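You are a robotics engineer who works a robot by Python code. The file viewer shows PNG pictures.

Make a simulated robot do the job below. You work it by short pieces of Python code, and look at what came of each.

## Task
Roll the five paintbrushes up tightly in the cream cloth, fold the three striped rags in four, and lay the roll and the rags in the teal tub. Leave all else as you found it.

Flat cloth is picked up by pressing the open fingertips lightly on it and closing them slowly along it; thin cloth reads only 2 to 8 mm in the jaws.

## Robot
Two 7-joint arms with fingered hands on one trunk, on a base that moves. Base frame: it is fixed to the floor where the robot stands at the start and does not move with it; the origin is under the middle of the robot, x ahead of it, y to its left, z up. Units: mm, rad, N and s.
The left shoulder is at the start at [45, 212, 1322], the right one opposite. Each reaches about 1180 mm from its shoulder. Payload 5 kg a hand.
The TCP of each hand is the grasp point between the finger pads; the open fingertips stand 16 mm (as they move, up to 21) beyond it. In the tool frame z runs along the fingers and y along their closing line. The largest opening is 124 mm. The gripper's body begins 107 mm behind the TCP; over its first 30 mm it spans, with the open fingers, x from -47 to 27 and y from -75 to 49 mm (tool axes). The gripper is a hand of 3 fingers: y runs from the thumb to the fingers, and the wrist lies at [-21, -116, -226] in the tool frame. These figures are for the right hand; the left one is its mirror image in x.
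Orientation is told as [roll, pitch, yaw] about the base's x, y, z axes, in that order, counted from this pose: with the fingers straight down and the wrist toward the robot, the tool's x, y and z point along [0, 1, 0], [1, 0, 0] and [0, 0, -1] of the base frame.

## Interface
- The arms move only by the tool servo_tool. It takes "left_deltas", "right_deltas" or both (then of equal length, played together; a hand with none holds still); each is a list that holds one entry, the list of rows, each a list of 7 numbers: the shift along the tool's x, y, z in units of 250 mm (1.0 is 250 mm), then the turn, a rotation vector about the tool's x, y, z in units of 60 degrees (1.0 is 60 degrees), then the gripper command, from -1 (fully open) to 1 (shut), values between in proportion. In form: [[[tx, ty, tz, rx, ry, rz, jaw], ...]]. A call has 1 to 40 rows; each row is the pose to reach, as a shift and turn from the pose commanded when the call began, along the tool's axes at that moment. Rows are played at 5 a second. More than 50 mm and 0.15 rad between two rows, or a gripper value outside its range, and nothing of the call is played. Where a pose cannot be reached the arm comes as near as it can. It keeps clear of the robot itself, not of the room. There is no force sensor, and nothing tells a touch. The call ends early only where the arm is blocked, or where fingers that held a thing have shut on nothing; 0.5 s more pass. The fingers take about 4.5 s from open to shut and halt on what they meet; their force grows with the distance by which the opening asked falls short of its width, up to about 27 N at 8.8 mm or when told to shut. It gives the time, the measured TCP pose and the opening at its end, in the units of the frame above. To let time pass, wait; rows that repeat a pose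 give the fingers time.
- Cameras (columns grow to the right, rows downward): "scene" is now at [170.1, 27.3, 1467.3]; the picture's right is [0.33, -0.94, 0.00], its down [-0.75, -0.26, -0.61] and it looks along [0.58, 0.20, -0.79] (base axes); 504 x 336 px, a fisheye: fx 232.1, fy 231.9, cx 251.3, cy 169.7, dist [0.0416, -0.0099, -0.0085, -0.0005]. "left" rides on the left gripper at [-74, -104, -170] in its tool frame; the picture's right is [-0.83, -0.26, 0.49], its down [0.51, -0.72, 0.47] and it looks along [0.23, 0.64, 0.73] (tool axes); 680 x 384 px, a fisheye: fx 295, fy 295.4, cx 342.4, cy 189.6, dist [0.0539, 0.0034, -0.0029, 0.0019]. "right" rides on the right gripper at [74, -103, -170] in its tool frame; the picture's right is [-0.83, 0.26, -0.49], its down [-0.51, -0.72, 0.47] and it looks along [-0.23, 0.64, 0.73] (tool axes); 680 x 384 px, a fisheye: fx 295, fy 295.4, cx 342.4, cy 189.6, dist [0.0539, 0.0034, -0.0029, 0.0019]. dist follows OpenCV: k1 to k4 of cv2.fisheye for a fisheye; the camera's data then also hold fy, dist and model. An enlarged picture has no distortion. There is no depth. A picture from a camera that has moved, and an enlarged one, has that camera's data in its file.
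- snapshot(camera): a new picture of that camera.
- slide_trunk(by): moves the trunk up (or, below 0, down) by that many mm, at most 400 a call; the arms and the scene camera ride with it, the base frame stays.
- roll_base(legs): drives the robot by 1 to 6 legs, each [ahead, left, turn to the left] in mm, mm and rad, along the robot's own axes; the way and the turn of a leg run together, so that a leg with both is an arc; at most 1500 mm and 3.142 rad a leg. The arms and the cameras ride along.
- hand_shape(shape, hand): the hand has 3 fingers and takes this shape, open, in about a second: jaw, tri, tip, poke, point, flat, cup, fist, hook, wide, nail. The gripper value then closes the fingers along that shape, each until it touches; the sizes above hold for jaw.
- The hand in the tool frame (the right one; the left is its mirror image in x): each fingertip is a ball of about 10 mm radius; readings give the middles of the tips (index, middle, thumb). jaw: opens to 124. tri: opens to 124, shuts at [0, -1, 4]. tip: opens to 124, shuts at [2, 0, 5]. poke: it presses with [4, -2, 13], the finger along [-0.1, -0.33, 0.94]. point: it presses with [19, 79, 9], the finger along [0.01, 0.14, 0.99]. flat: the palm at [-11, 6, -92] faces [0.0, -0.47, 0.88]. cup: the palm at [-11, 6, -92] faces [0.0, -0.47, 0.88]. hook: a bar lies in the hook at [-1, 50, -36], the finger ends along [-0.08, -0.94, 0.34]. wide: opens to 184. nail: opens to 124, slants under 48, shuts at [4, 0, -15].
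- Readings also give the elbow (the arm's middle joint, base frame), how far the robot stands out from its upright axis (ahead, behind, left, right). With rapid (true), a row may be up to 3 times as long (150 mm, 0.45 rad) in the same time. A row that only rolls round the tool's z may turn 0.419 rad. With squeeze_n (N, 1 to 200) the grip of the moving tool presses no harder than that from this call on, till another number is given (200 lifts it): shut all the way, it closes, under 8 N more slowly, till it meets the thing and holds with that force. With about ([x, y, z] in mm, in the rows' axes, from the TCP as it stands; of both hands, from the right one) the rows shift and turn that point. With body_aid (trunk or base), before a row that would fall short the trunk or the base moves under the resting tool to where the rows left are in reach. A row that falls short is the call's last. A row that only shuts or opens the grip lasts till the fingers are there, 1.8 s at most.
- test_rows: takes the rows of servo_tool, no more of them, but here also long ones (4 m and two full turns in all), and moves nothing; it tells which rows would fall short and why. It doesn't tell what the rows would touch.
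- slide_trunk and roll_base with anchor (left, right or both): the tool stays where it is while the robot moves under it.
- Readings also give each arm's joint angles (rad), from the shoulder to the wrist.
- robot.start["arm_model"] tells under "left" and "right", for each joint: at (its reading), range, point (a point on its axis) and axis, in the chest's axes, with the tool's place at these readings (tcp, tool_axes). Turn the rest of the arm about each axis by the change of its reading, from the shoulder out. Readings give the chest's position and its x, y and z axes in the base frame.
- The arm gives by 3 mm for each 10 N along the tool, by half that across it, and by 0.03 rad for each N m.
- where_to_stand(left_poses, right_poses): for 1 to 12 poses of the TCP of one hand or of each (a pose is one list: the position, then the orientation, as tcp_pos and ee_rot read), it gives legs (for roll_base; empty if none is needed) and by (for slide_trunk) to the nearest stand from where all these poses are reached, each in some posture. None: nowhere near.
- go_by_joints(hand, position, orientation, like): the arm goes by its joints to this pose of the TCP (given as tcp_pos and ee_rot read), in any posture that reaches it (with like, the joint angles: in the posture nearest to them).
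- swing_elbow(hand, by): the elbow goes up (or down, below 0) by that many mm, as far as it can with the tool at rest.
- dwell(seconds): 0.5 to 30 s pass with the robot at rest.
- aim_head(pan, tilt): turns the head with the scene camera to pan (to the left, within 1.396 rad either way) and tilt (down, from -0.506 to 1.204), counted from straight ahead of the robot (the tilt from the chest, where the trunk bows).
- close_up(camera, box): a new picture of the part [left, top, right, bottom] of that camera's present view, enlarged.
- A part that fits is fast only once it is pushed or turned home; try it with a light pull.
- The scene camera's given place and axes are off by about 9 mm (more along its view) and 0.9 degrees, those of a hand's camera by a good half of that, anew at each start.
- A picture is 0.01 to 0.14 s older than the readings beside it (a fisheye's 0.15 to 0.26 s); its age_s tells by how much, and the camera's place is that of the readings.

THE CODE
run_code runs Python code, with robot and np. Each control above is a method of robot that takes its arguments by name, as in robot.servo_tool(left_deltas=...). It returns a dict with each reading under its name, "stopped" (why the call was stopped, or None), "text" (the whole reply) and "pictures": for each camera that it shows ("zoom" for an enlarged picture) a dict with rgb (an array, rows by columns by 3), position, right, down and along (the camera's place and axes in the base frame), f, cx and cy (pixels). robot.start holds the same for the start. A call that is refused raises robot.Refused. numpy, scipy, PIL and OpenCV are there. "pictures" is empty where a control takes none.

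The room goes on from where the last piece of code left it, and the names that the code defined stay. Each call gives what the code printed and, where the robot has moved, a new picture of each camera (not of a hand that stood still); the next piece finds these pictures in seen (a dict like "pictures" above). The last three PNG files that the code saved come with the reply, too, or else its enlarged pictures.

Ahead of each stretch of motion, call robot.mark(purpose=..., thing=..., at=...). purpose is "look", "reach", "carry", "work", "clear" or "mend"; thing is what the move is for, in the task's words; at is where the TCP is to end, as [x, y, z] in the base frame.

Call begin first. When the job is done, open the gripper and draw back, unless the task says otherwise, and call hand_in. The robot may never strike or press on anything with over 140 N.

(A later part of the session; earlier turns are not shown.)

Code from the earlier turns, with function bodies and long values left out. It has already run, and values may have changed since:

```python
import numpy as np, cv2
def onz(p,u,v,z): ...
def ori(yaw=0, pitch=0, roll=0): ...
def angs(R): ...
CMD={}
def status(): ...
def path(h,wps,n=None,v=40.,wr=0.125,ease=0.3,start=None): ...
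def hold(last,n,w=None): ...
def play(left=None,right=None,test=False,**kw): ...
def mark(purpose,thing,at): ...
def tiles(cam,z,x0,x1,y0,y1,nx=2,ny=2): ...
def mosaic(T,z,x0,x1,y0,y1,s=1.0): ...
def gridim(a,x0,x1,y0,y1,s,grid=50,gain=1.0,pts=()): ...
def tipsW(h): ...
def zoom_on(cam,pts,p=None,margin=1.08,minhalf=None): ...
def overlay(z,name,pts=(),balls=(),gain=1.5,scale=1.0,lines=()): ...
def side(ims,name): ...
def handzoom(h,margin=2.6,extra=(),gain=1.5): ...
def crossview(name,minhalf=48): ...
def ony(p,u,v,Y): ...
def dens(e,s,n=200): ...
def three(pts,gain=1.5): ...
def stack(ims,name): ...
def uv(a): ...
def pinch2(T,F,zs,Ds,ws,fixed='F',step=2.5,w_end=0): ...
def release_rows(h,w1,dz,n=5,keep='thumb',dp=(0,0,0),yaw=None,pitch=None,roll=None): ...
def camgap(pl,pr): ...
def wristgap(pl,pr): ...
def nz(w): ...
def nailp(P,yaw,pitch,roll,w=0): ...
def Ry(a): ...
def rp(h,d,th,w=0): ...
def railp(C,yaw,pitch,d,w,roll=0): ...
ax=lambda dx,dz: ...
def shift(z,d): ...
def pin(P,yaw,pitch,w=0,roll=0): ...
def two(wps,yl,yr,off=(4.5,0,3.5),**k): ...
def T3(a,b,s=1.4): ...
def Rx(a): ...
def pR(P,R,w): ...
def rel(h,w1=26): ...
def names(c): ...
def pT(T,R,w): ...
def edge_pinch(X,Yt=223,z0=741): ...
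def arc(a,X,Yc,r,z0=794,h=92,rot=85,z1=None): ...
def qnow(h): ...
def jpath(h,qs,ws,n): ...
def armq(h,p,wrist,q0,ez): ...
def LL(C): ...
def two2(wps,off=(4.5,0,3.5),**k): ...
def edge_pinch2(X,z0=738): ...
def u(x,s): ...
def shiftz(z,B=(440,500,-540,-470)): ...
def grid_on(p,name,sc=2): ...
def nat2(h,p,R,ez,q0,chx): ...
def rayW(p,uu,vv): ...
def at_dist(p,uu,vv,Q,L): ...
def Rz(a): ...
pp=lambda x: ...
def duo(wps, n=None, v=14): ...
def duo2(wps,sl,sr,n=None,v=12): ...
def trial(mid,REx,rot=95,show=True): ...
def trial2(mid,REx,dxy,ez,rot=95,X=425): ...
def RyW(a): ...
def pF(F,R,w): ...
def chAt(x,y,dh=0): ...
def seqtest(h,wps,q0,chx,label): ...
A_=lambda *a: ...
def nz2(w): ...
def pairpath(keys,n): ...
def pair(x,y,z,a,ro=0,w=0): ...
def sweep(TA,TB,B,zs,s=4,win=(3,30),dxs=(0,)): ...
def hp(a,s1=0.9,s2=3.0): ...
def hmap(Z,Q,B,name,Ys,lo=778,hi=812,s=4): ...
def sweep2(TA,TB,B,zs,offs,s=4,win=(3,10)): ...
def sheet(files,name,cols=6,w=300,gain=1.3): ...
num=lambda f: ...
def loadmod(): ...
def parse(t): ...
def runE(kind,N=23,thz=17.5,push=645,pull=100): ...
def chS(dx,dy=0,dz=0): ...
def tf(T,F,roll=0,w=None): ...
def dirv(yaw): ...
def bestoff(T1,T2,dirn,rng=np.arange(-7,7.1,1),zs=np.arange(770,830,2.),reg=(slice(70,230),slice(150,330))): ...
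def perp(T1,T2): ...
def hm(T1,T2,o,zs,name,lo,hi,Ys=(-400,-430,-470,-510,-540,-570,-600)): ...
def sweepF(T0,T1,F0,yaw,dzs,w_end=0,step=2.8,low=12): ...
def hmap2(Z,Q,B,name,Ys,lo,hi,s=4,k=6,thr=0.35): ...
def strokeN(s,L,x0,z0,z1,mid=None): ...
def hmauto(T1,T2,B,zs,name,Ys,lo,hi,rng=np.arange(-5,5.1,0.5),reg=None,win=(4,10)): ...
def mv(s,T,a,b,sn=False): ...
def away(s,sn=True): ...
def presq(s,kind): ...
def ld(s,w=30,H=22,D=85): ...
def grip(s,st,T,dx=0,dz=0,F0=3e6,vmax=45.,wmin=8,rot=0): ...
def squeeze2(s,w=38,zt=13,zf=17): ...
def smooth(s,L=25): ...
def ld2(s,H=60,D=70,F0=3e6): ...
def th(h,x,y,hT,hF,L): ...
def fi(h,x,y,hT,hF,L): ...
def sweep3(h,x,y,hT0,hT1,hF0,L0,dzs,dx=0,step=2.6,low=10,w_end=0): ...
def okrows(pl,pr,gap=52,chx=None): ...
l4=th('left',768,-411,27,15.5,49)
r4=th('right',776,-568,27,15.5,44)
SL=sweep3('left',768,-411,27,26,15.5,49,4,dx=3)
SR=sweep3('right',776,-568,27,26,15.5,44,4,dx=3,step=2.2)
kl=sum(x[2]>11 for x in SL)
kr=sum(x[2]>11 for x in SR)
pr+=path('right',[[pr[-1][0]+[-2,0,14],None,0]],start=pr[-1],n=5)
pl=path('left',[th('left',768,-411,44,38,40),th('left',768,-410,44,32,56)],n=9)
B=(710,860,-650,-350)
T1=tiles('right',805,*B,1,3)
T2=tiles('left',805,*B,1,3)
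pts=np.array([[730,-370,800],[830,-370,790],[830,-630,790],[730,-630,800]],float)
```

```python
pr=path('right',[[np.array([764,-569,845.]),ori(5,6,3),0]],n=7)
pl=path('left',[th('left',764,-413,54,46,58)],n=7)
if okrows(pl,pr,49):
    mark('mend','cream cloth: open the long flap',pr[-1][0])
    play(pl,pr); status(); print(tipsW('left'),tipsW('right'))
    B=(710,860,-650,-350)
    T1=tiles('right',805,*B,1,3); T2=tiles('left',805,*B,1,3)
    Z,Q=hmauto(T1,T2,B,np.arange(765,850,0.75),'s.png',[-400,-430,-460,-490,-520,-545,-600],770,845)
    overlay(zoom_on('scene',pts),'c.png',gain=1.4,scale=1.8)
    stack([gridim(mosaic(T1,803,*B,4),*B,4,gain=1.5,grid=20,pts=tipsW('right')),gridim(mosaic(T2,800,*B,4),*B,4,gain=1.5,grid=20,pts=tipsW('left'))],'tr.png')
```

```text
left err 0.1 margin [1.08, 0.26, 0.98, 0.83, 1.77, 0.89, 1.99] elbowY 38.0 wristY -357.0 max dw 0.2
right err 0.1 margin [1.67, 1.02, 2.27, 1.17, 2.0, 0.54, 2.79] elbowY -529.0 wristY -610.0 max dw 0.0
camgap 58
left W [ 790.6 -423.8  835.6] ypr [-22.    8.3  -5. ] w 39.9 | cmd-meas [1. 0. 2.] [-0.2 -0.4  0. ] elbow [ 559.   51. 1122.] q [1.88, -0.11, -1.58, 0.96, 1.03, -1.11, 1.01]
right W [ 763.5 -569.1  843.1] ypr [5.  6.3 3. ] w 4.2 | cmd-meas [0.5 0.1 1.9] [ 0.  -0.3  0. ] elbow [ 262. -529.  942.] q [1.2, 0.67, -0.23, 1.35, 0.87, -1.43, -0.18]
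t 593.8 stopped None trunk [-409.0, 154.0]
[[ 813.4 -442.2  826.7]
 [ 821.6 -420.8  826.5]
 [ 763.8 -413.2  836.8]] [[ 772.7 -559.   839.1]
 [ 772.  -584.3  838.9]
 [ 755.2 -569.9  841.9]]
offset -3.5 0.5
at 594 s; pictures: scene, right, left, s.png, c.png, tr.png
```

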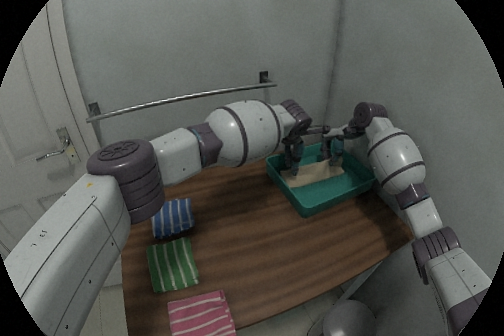

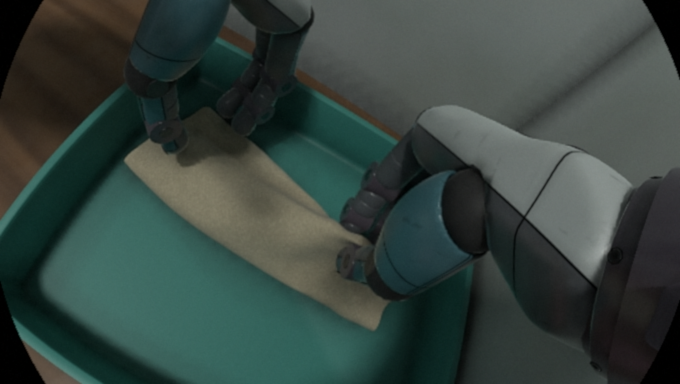

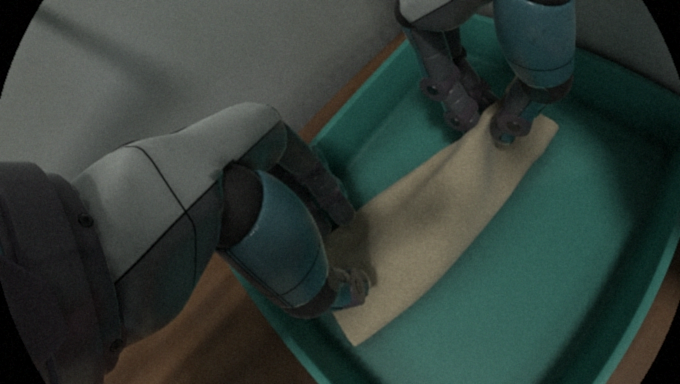

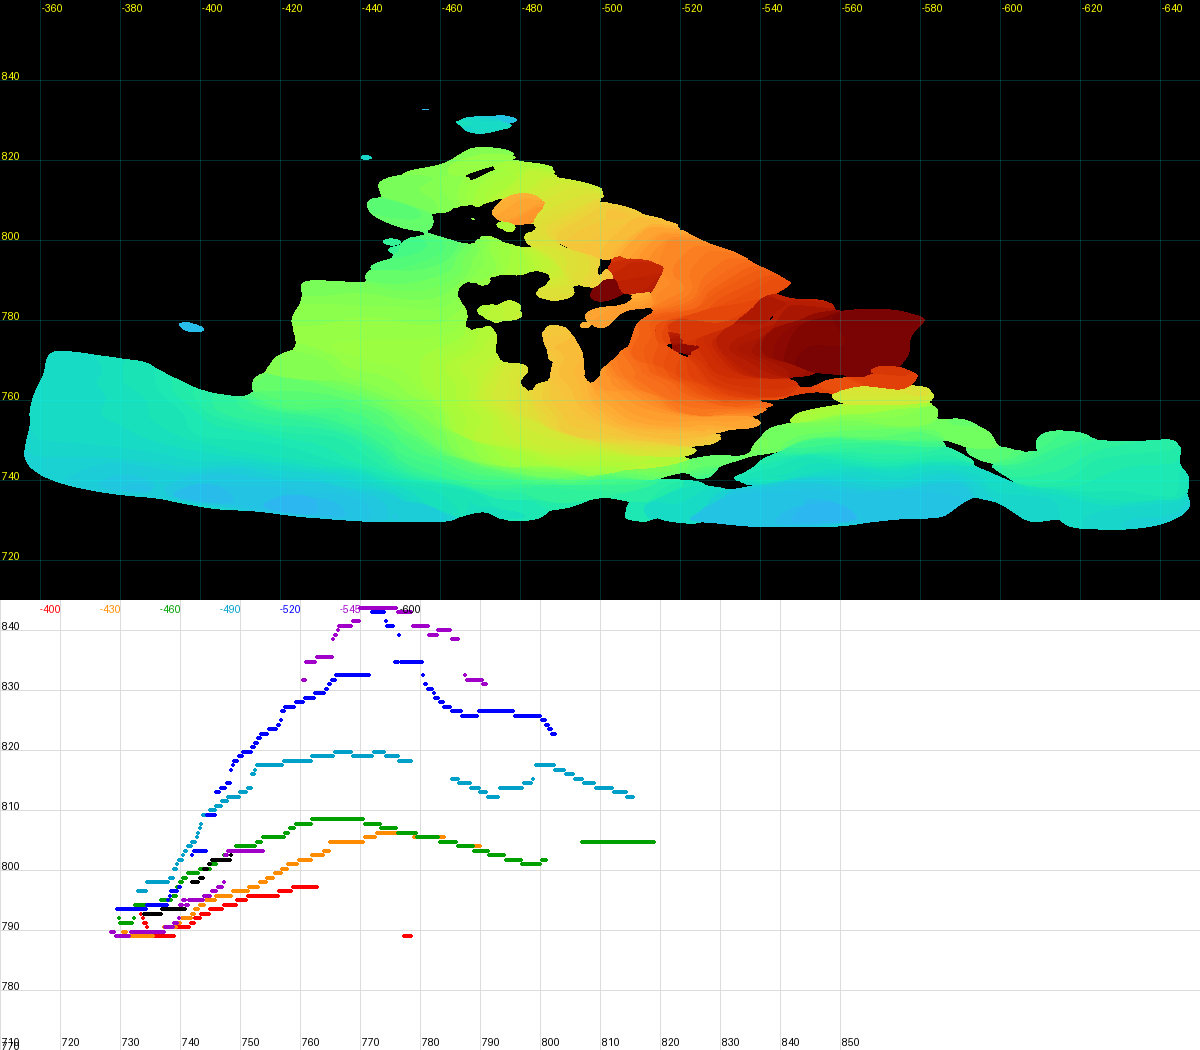

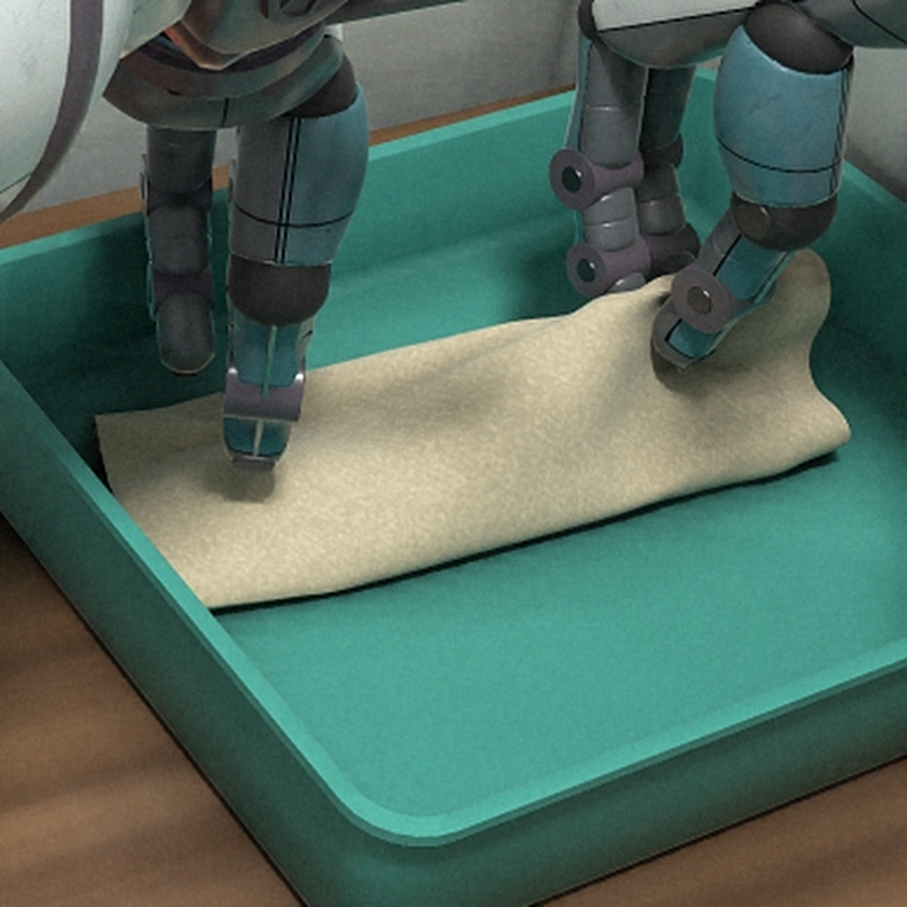

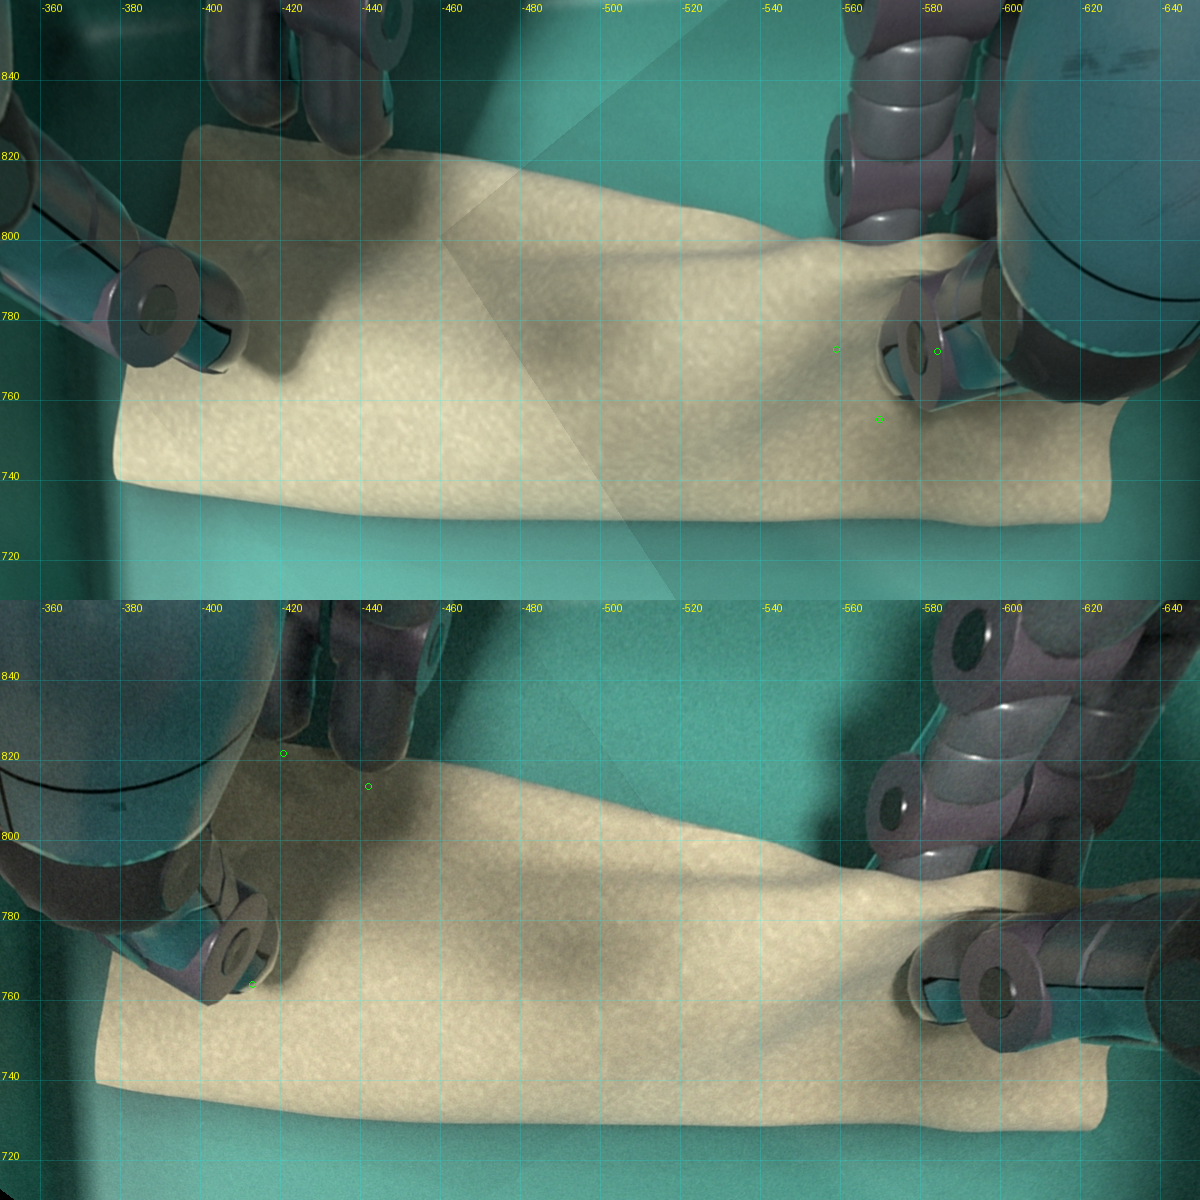

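```python
a1=fi('left',820,-458,44,30,60); a2=fi('left',817,-460,42,16.5,60); a3=fi('left',782,-460,42,16.5,60); a4=fi('left',786,-455,52,40,60); a5=fi('left',812,-436,50,38,62)
pl=path('left',[a1,a2],n=6); pl+=path('left',[a3],start=pl[-1],n=7); pl+=path('left',[a4,a5],start=pl[-1],n=7)
pr=hold(CMD['right'],6)+path('right',[[np.array([742,-571,846.]),ori(5,6,3),0]],n=7)
print(angs(a2[1]))
if okrows(pl,pr,49):
    mark('mend','roll of paintbrushes: nudge it off the far wall',pl[-1][0])
    play(pl,pr); status(); print(tipsW('left'),tipsW('right'))
    B=(690,850,-650,-350)
    T1=tiles('right',805,*B,1,3); T2=tiles('left',805,*B,1,3)
    Z,Q=hmauto(T1,T2,B,np.arange(765,850,0.75),'s.png',[-400,-430,-460,-490,-520,-545,-600],770,845)
    overlay(zoom_on('scene',pts),'c.png',gain=1.4,scale=1.8)
    stack([gridim(mosaic(T1,803,*B,4),*B,4,gain=1.5,grid=20,pts=tipsW('left')),gridim(mosaic(T2,800,*B,4),*B,4,gain=1.5,grid=20,pts=tipsW('left'))],'tr.png')
```

```text
[-22.  23.  -5.]
left err 15.9 margin [1.09, 0.01, 0.99, 0.3, 1.6, 0.77, 1.99] elbowY -67.0 wristY -404.0 max dw 1.7
right err 0.0 margin [1.77, 1.07, 2.34, 1.1, 1.98, 0.57, 2.82] elbowY -538.0 wristY -612.0 max dw 0.0
camgap 46
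at 594 s; pictures: none, as the robot has not moved
```

```python
a1=fi('left',818,-456,44,34,76); a2=fi('left',816,-458,33,16.5,80); a3=fi('left',781,-458,33,16.5,80); a4=fi('left',785,-453,50,42,76); a5=fi('left',812,-436,48,38,62)
pl=path('left',[a1,a2],n=7); pl+=path('left',[a3],start=pl[-1],n=7); pl+=path('left',[a4,a5],start=pl[-1],n=7)
pr=hold(CMD['right'],7)+path('right',[[np.array([742,-570,846.]),ori(5,6,3),0]],n=7)
print(angs(a2[1]))
if okrows(pl,pr,49):
    mark('mend','roll of paintbrushes: nudge it off the far wall',pl[-1][0])
    play(pl,pr); status(); print(tipsW('left'),tipsW('right'))
    B=(690,850,-650,-350)
    T1=tiles('right',805,*B,1,3); T2=tiles('left',805,*B,1,3)
    Z,Q=hmauto(T1,T2,B,np.arange(765,850,0.75),'s.png',[-400,-430,-460,-490,-520,-545,-600],770,845)
    overlay(zoom_on('scene',pts),'c.png',gain=1.4,scale=1.8)
    stack([gridim(mosaic(T1,803,*B,4),*B,4,gain=1.5,grid=20,pts=tipsW('left')),gridim(mosaic(T2,800,*B,4),*B,4,gain=1.5,grid=20,pts=tipsW('left'))],'tr.png')
```

```text
[-22.   11.7  -5. ]
left err 0.2 margin [1.09, 0.21, 0.96, 0.79, 1.79, 0.86, 1.86] elbowY 17.0 wristY -379.0 max dw 6.2
right err 0.0 margin [1.77, 1.07, 2.34, 1.1, 1.98, 0.57, 2.82] elbowY -537.0 wristY -611.0 max dw 0.0
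camgap 46
at 594 s; pictures: none, as the robot has not moved
```

```python
a1=fi('left',818,-449,44,34,76); a2=fi('left',816,-452,33,16.5,80); a3=fi('left',781,-452,33,16.5,80); a4=fi('left',785,-444,50,42,76); a5=fi('left',812,-432,48,38,62)
pl=path('left',[a1,a2],n=7); pl+=path('left',[a3],start=pl[-1],n=7); pl+=path('left',[a4,a5],start=pl[-1],n=7)
if okrows(pl,pr,49):
    mark('mend','roll of paintbrushes: nudge it off the far wall',pl[-1][0])
    play(pl,pr); status(); print(tipsW('left'),tipsW('right'))
    B=(690,850,-650,-350)
    T1=tiles('right',805,*B,1,3); T2=tiles('left',805,*B,1,3)
    Z,Q=hmauto(T1,T2,B,np.arange(765,850,0.75),'s.png',[-400,-430,-460,-490,-520,-545,-600],770,845)
    overlay(zoom_on('scene',pts),'c.png',gain=1.4,scale=1.8)
    stack([gridim(mosaic(T1,803,*B,4),*B,4,gain=1.5,grid=20,pts=tipsW('left')),gridim(mosaic(T2,800,*B,4),*B,4,gain=1.5,grid=20,pts=tipsW('left'))],'tr.png')
```

```text
left err 0.2 margin [1.09, 0.23, 0.96, 0.82, 1.79, 0.86, 1.85] elbowY 25.0 wristY -373.0 max dw 7.2
right err 0.0 margin [1.77, 1.07, 2.34, 1.1, 1.98, 0.57, 2.82] elbowY -537.0 wristY -611.0 max dw 0.0
camgap 52
left W [ 782.6 -420.7  828.9] ypr [-22.1   9.2  -5. ] w 42.9 | cmd-meas [1.4 0.4 1.7] [-0.  -0.1  0.1] elbow [ 560.   54. 1119.] q [1.88, -0.1, -1.58, 0.98, 1.04, -1.11, 1.02]
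right W [ 742.4 -570.1  844. ] ypr [5.  6.3 3. ] w 4.2 | cmd-meas [-0.4  0.1  2. ] [ 0.  -0.3  0. ] elbow [ 242. -537.  937.] q [1.15, 0.69, -0.2, 1.41, 0.88, -1.44, -0.17]
t 598.5 stopped None trunk [-409.0, 154.0]
[[ 806.7 -439.5  819. ]
 [ 816.5 -418.8  819.2]
 [ 752.4 -407.6  830. ]] [[ 751.5 -560.   840. ]
 [ 750.9 -585.2  839.8]
 [ 734.1 -570.9  842.8]]
offset -2.5 0.42
at 598 s; pictures: scene, right, left, s.png, c.png, tr.png
```

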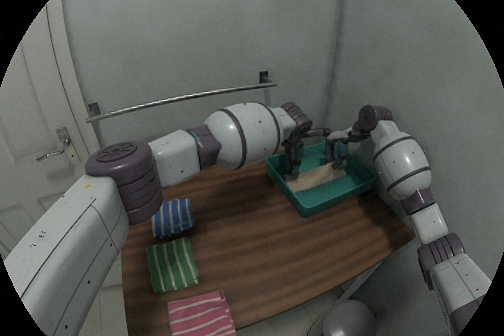

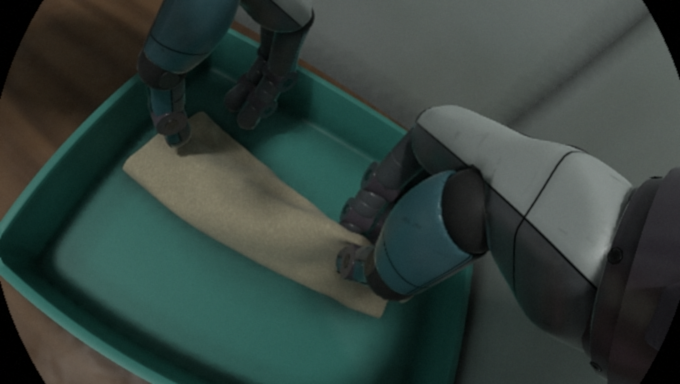

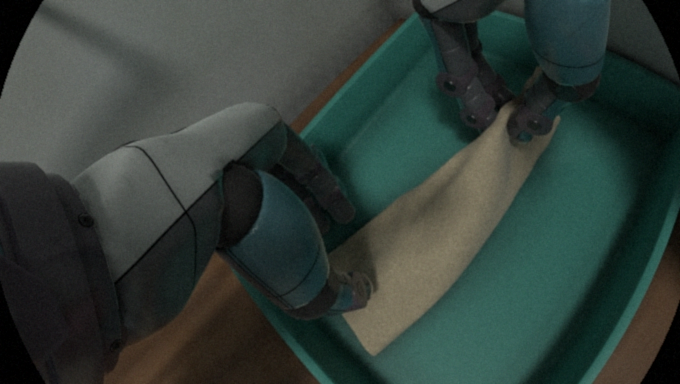

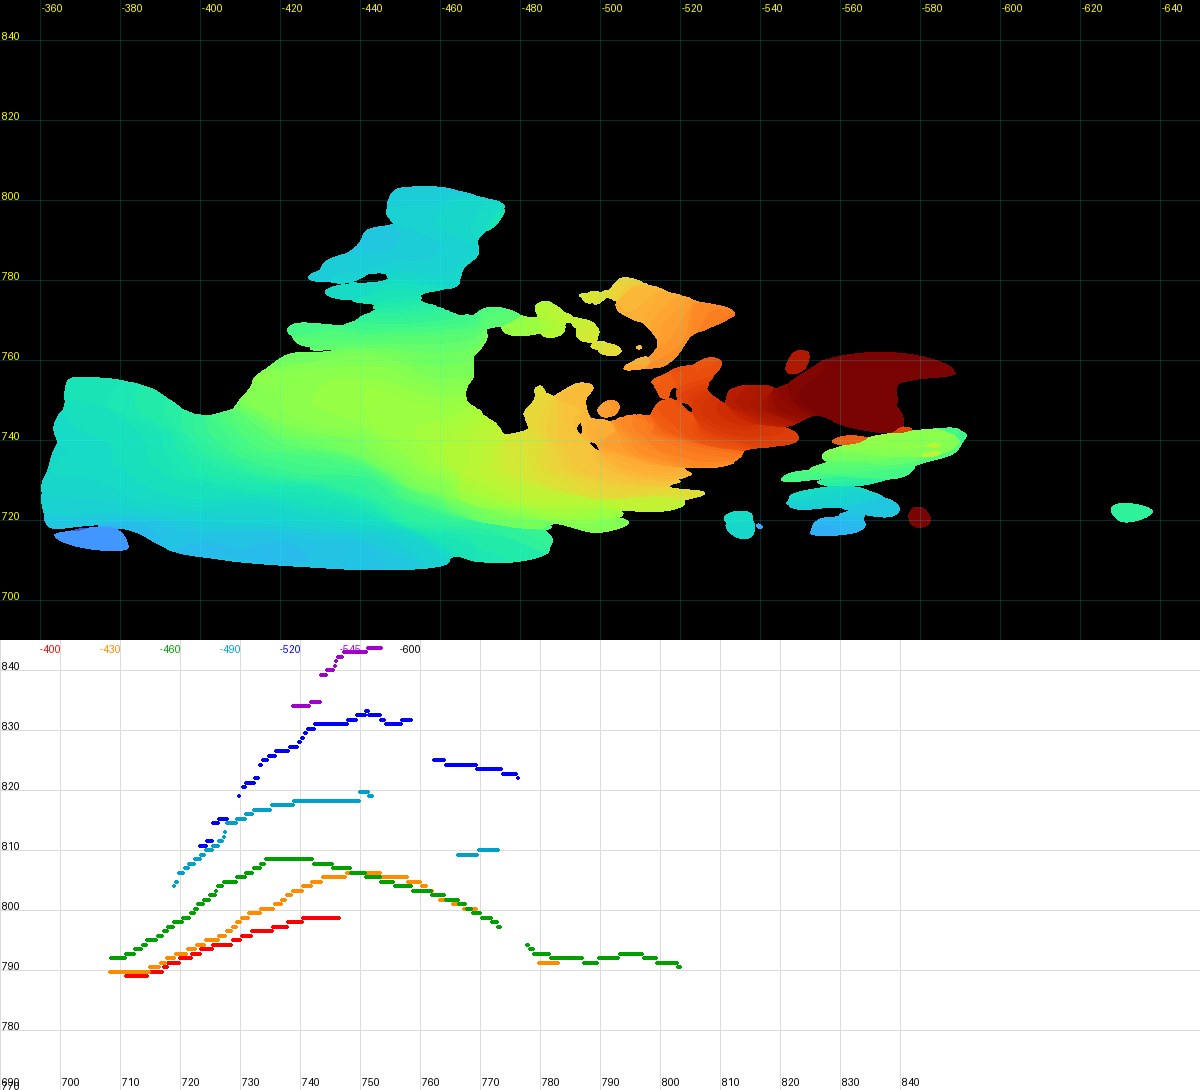

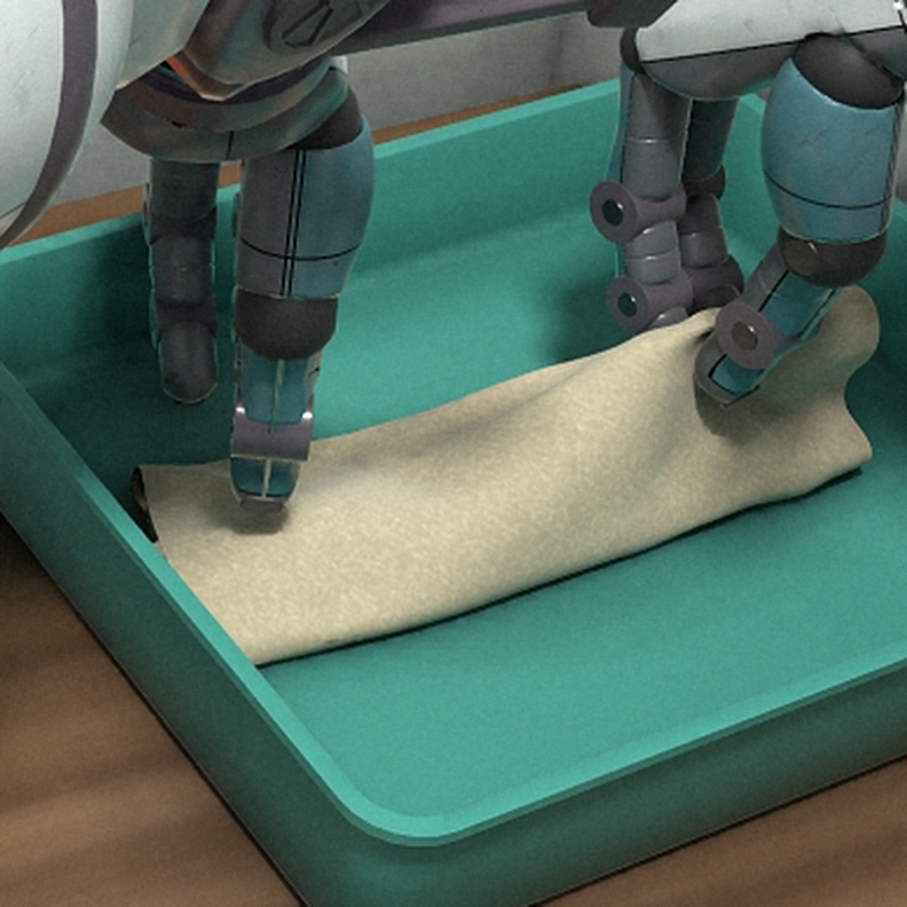

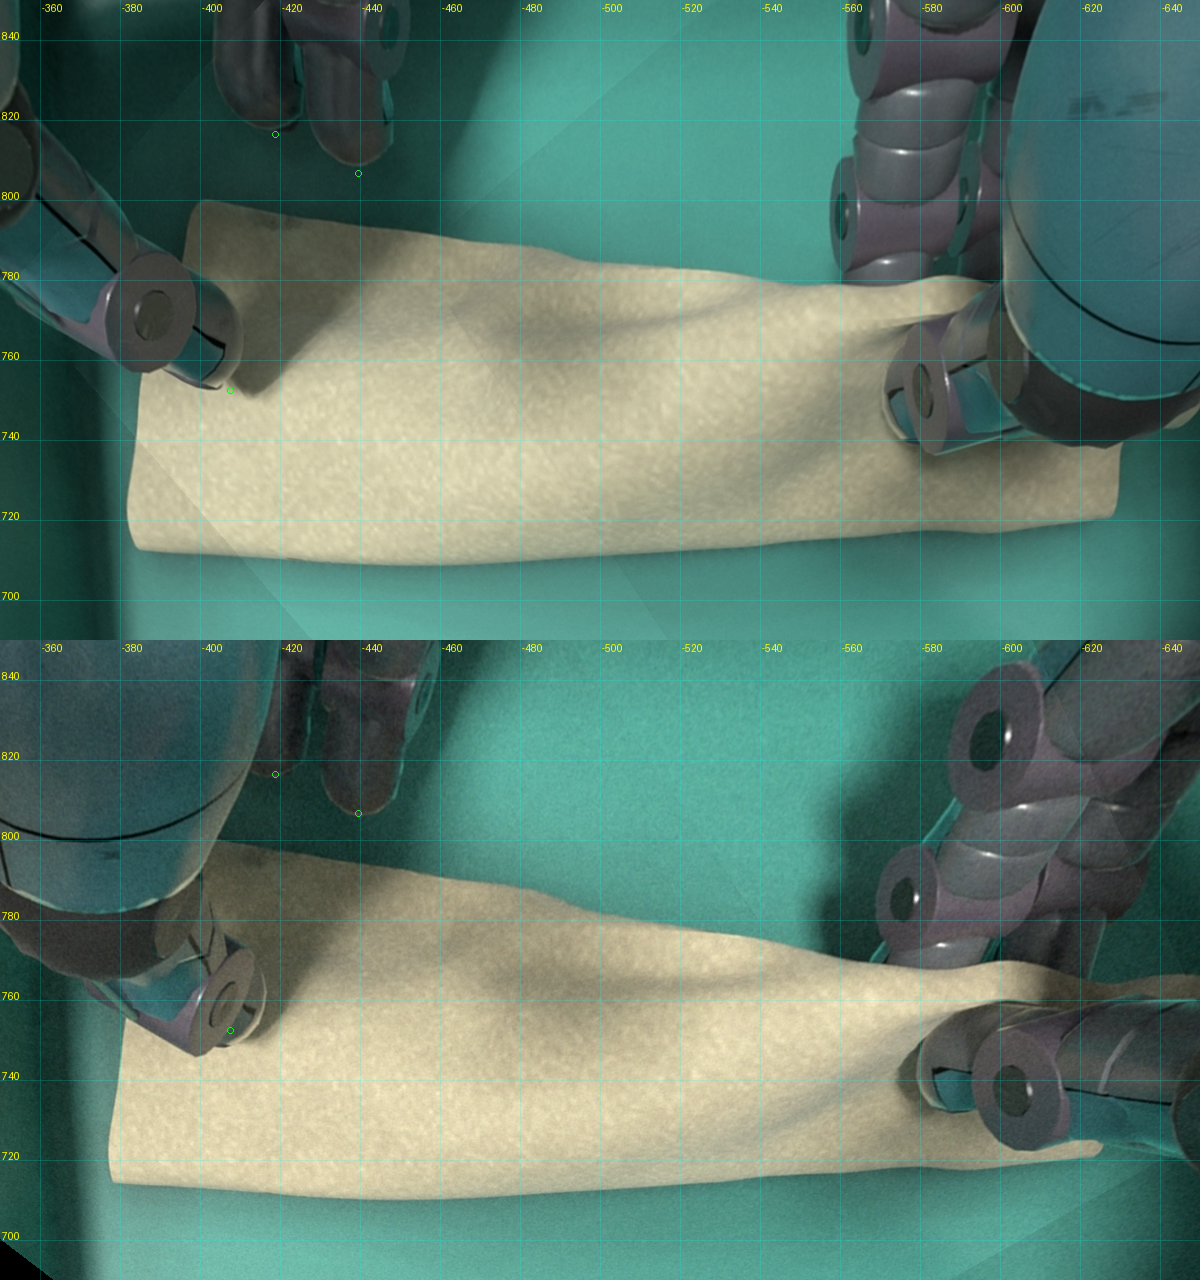

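```python
pr=path('right',[[np.array([712,-572,850.]),ori(5,4,2),0],[np.array([680,-574,838.]),ori(4,2,2),0]],n=9)
pl=path('left',[th('left',748,-412,52,44,56)],n=9)
if okrows(pl,pr,49):
    mark('mend','cream cloth: open the long flap',pr[-1][0])
    play(pl,pr); status(); print(tipsW('left'),tipsW('right'))
    pts=np.array([[670,-370,800],[810,-370,790],[810,-630,790],[670,-630,800]],float)
    zl,zr,zs=three(pts)
```

```text
left err 0.0 margin [1.08, 0.3, 0.98, 0.94, 1.82, 0.88, 1.94] elbowY 55.0 wristY -353.0 max dw 0.8
right err 0.2 margin [1.83, 1.1, 2.37, 0.89, 1.94, 0.57, 2.84] elbowY -554.0 wristY -611.0 max dw 0.0
camgap 79
left W [ 773.7 -422.6  833.6] ypr [-22.1   8.3  -4.9] w 38.2 | cmd-meas [1.  0.2 2. ] [-0.1 -0.1  0.1] elbow [ 562.   60. 1120.] q [1.88, -0.09, -1.58, 1.03, 1.01, -1.13, 1.06]
right W [ 680.6 -574.   836.3] ypr [4.4 2.2 1.9] w 4.2 | cmd-meas [-0.6  0.   1.7] [ 0.1 -0.2 -0.4] elbow [ 162. -554.  915.] q [0.94, 0.77, -0.08, 1.62, 0.92, -1.38, -0.13]
t 600.8 stopped None trunk [-409.0, 154.0]
[[ 795.4 -440.3  825.8]
 [ 805.3 -419.1  824.5]
 [ 745.  -412.1  834.6]] [[ 690.1 -564.   832.8]
 [ 689.3 -589.3  832.9]
 [ 672.5 -574.8  834.5]]
at 601 s; pictures: scene, right, left, a.png, b.png, c.png
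```

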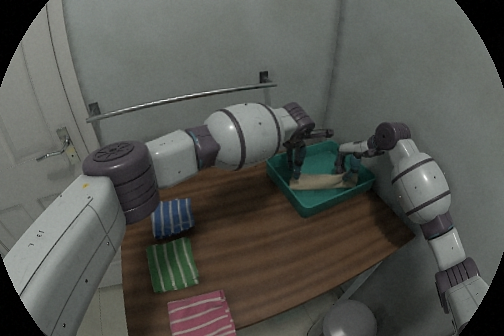

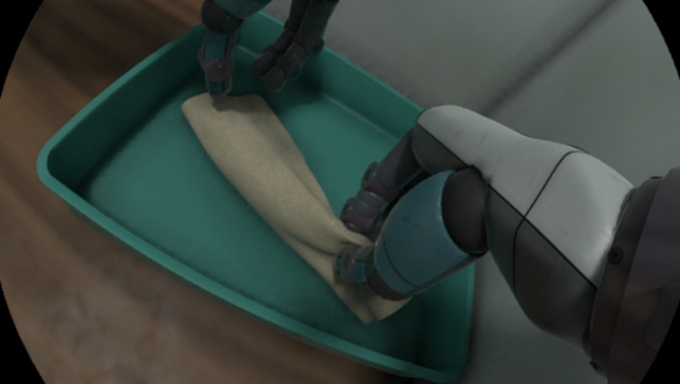

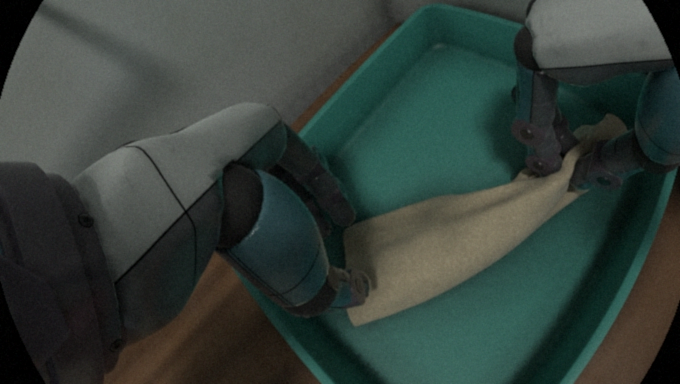

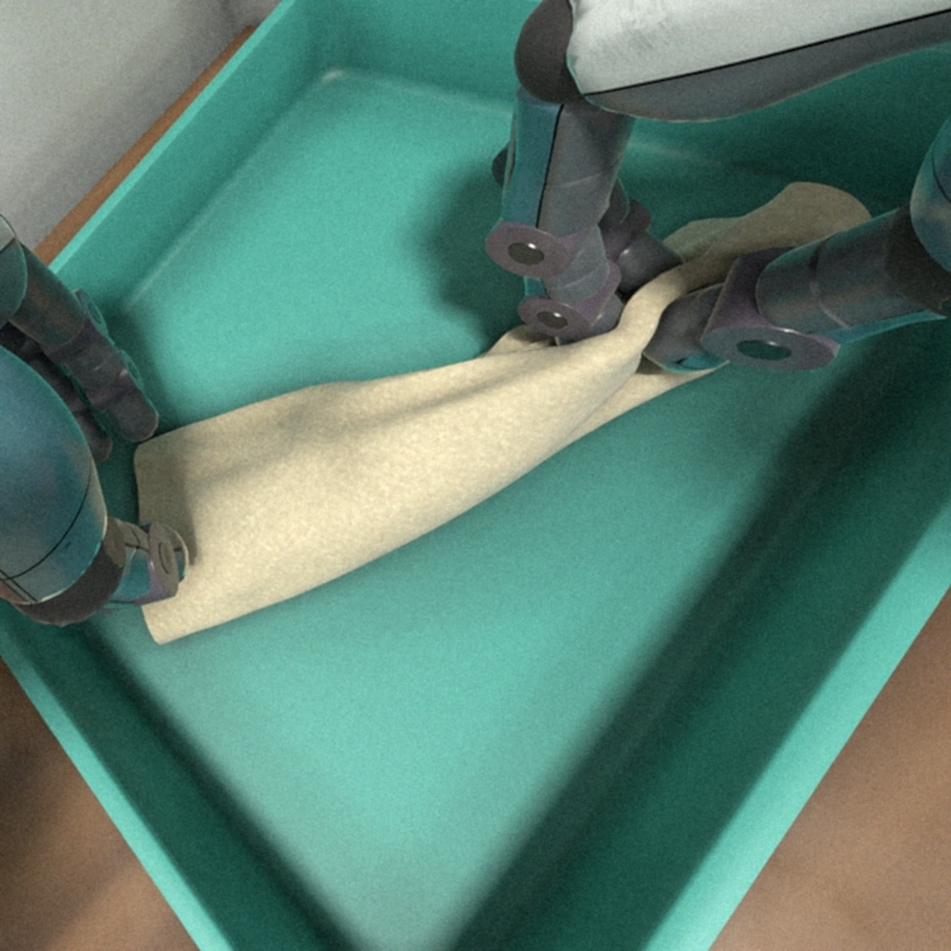

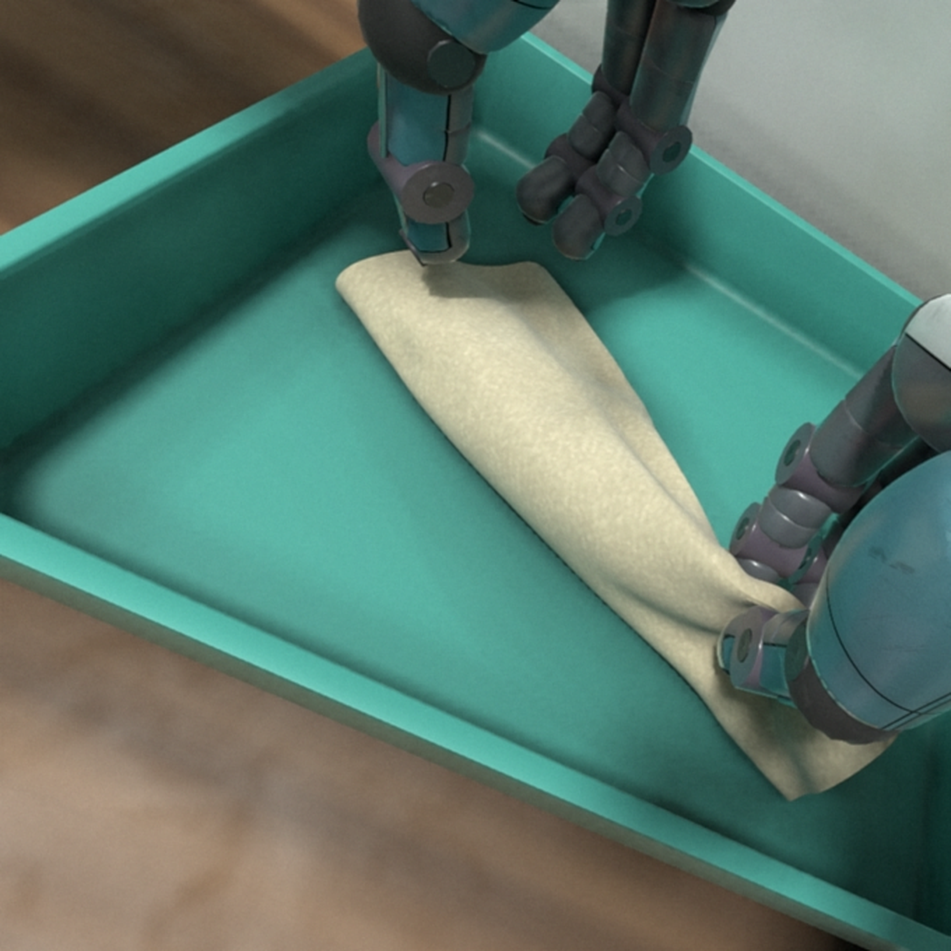

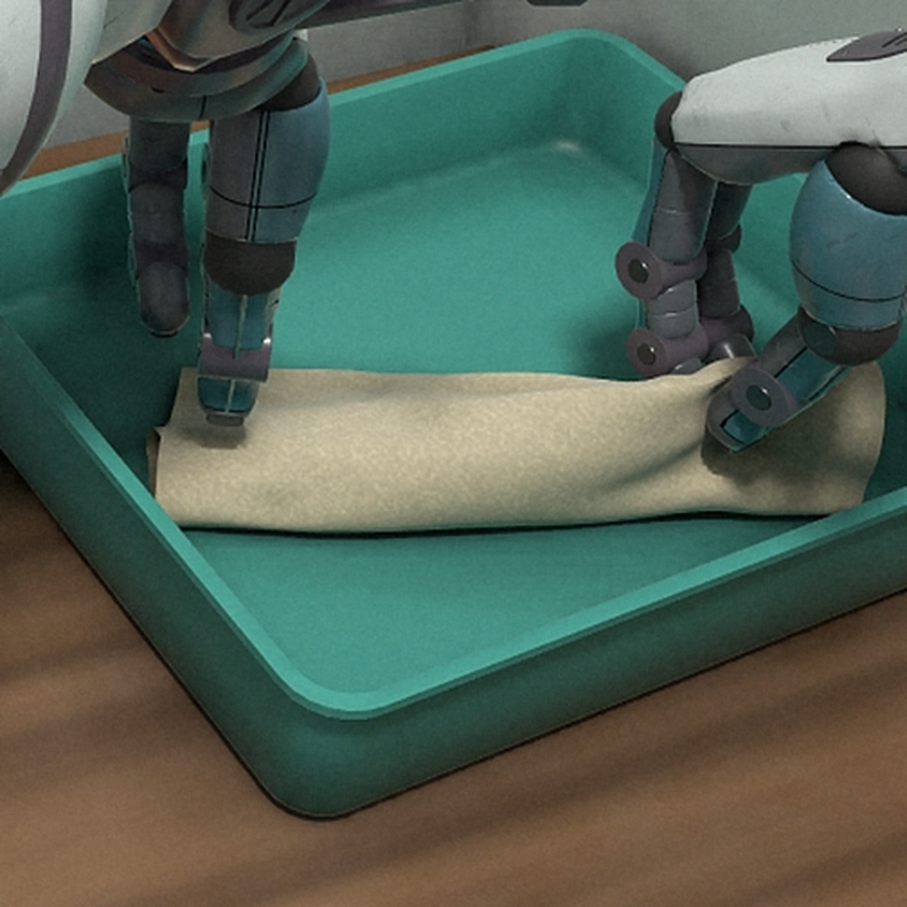

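```python
status()
import inspect
```

```text
left W [ 773.7 -422.6  833.6] ypr [-22.1   8.3  -4.9] w 38.2 | cmd-meas [1.  0.2 2. ] [-0.1 -0.1  0.1] elbow [ 562.   60. 1120.] q [1.88, -0.09, -1.58, 1.03, 1.01, -1.13, 1.06]
right W [ 680.6 -574.   836.3] ypr [4.4 2.2 1.9] w 4.2 | cmd-meas [-0.6  0.   1.7] [ 0.1 -0.2 -0.4] elbow [ 162. -554.  915.] q [0.94, 0.77, -0.08, 1.62, 0.92, -1.38, -0.13]
t 600.8 stopped None trunk [-409.0, 154.0]
at 601 s; pictures: none, as the robot has not moved
```

```python
pts=[(600,-370,786),(845,-370,786),(600,-680,786),(845,-680,786),(700,-520,850)]
r=three(pts)
```

```text
at 601 s; pictures: a.png, b.png, c.png
```

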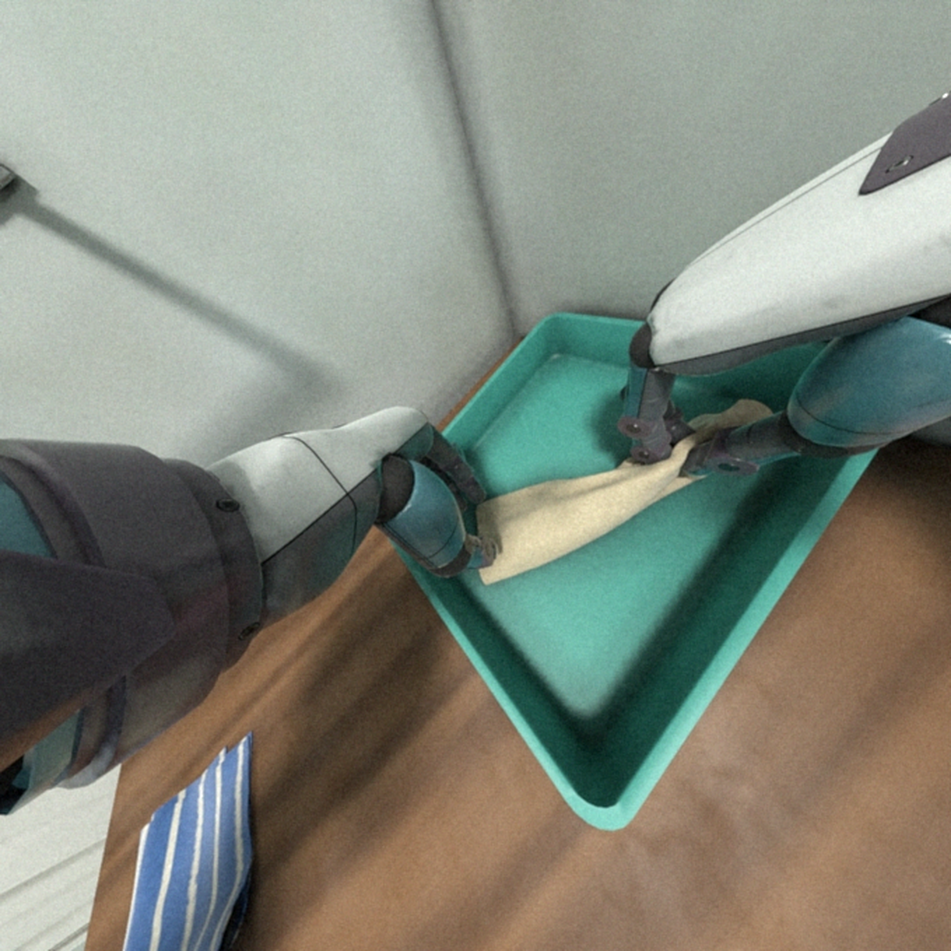

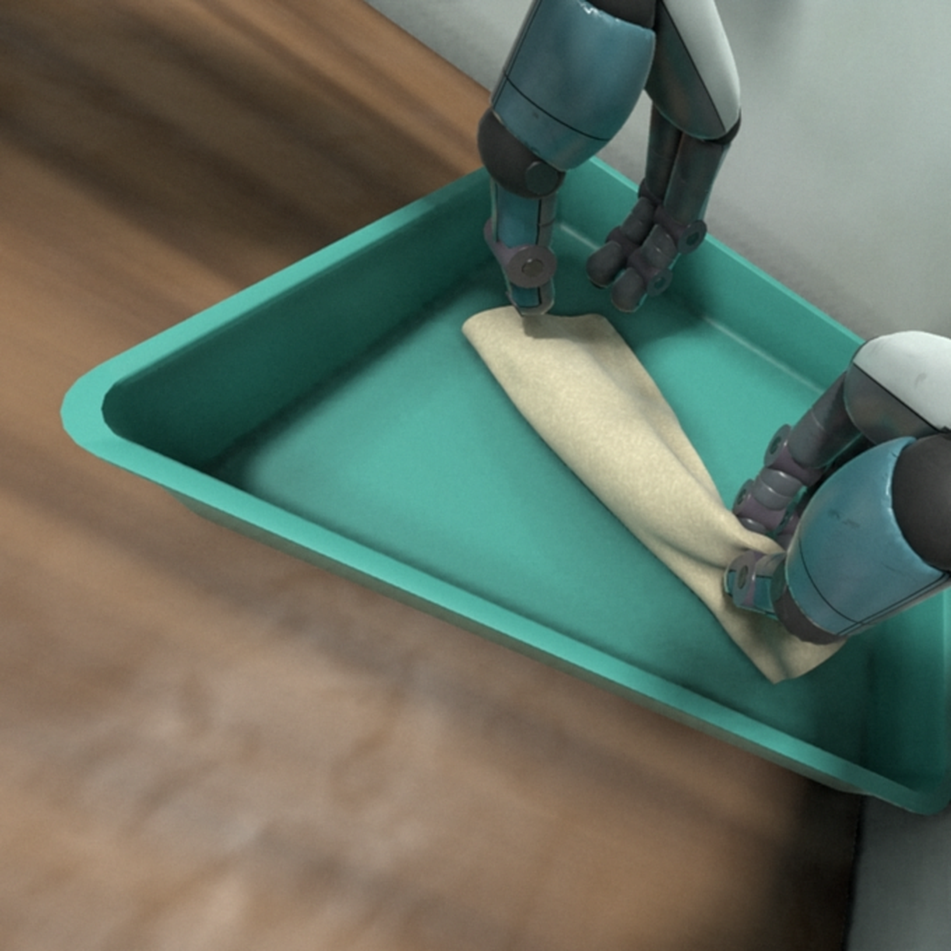

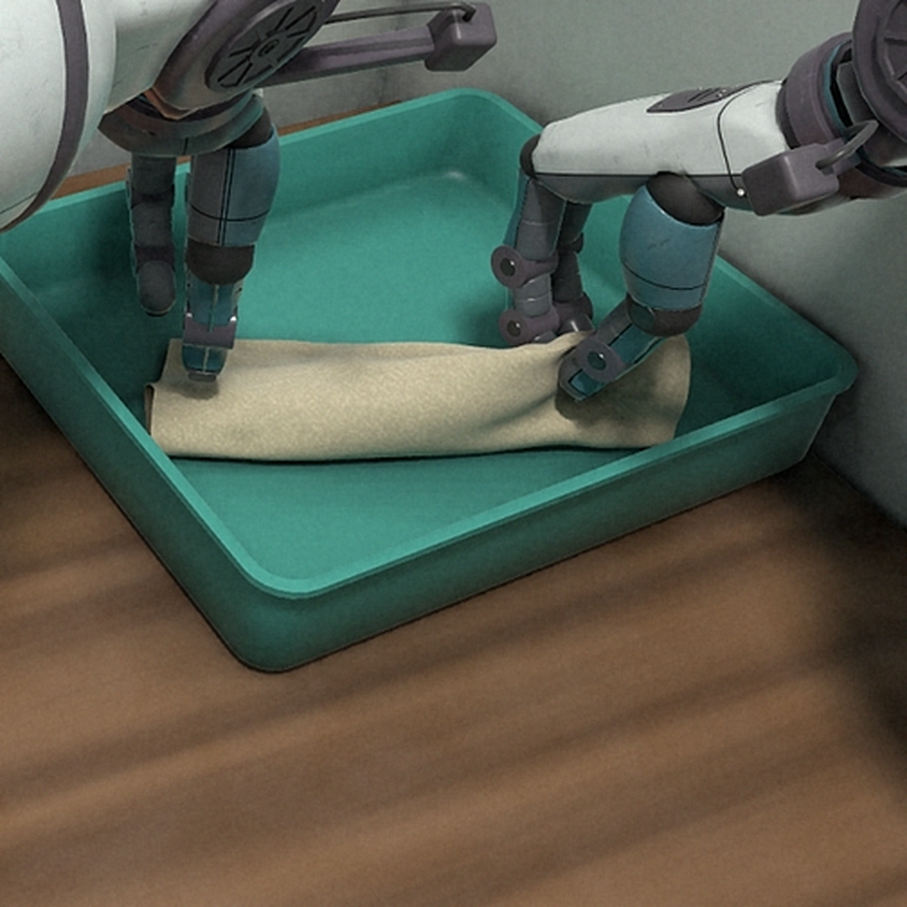

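```python
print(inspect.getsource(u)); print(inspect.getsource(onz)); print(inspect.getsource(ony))
pts=[(715,-390,786),(795,-420,786),(625,-635,786),(700,-660,786),(700,-520,840)]
zl,zr,zs=three(pts)
```

```text
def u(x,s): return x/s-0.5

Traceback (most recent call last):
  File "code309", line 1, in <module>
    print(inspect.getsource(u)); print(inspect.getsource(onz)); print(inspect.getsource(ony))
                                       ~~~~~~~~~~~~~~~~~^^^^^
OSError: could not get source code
at 601 s; pictures: none, as the robot has not moved
```

```python
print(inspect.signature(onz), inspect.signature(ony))
pts=[(715,-390,786),(795,-420,786),(625,-635,786),(700,-660,786),(700,-520,840)]
zl,zr,zs=three(pts)
```

```text
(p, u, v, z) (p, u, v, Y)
at 601 s; pictures: a.png, b.png, c.png
```

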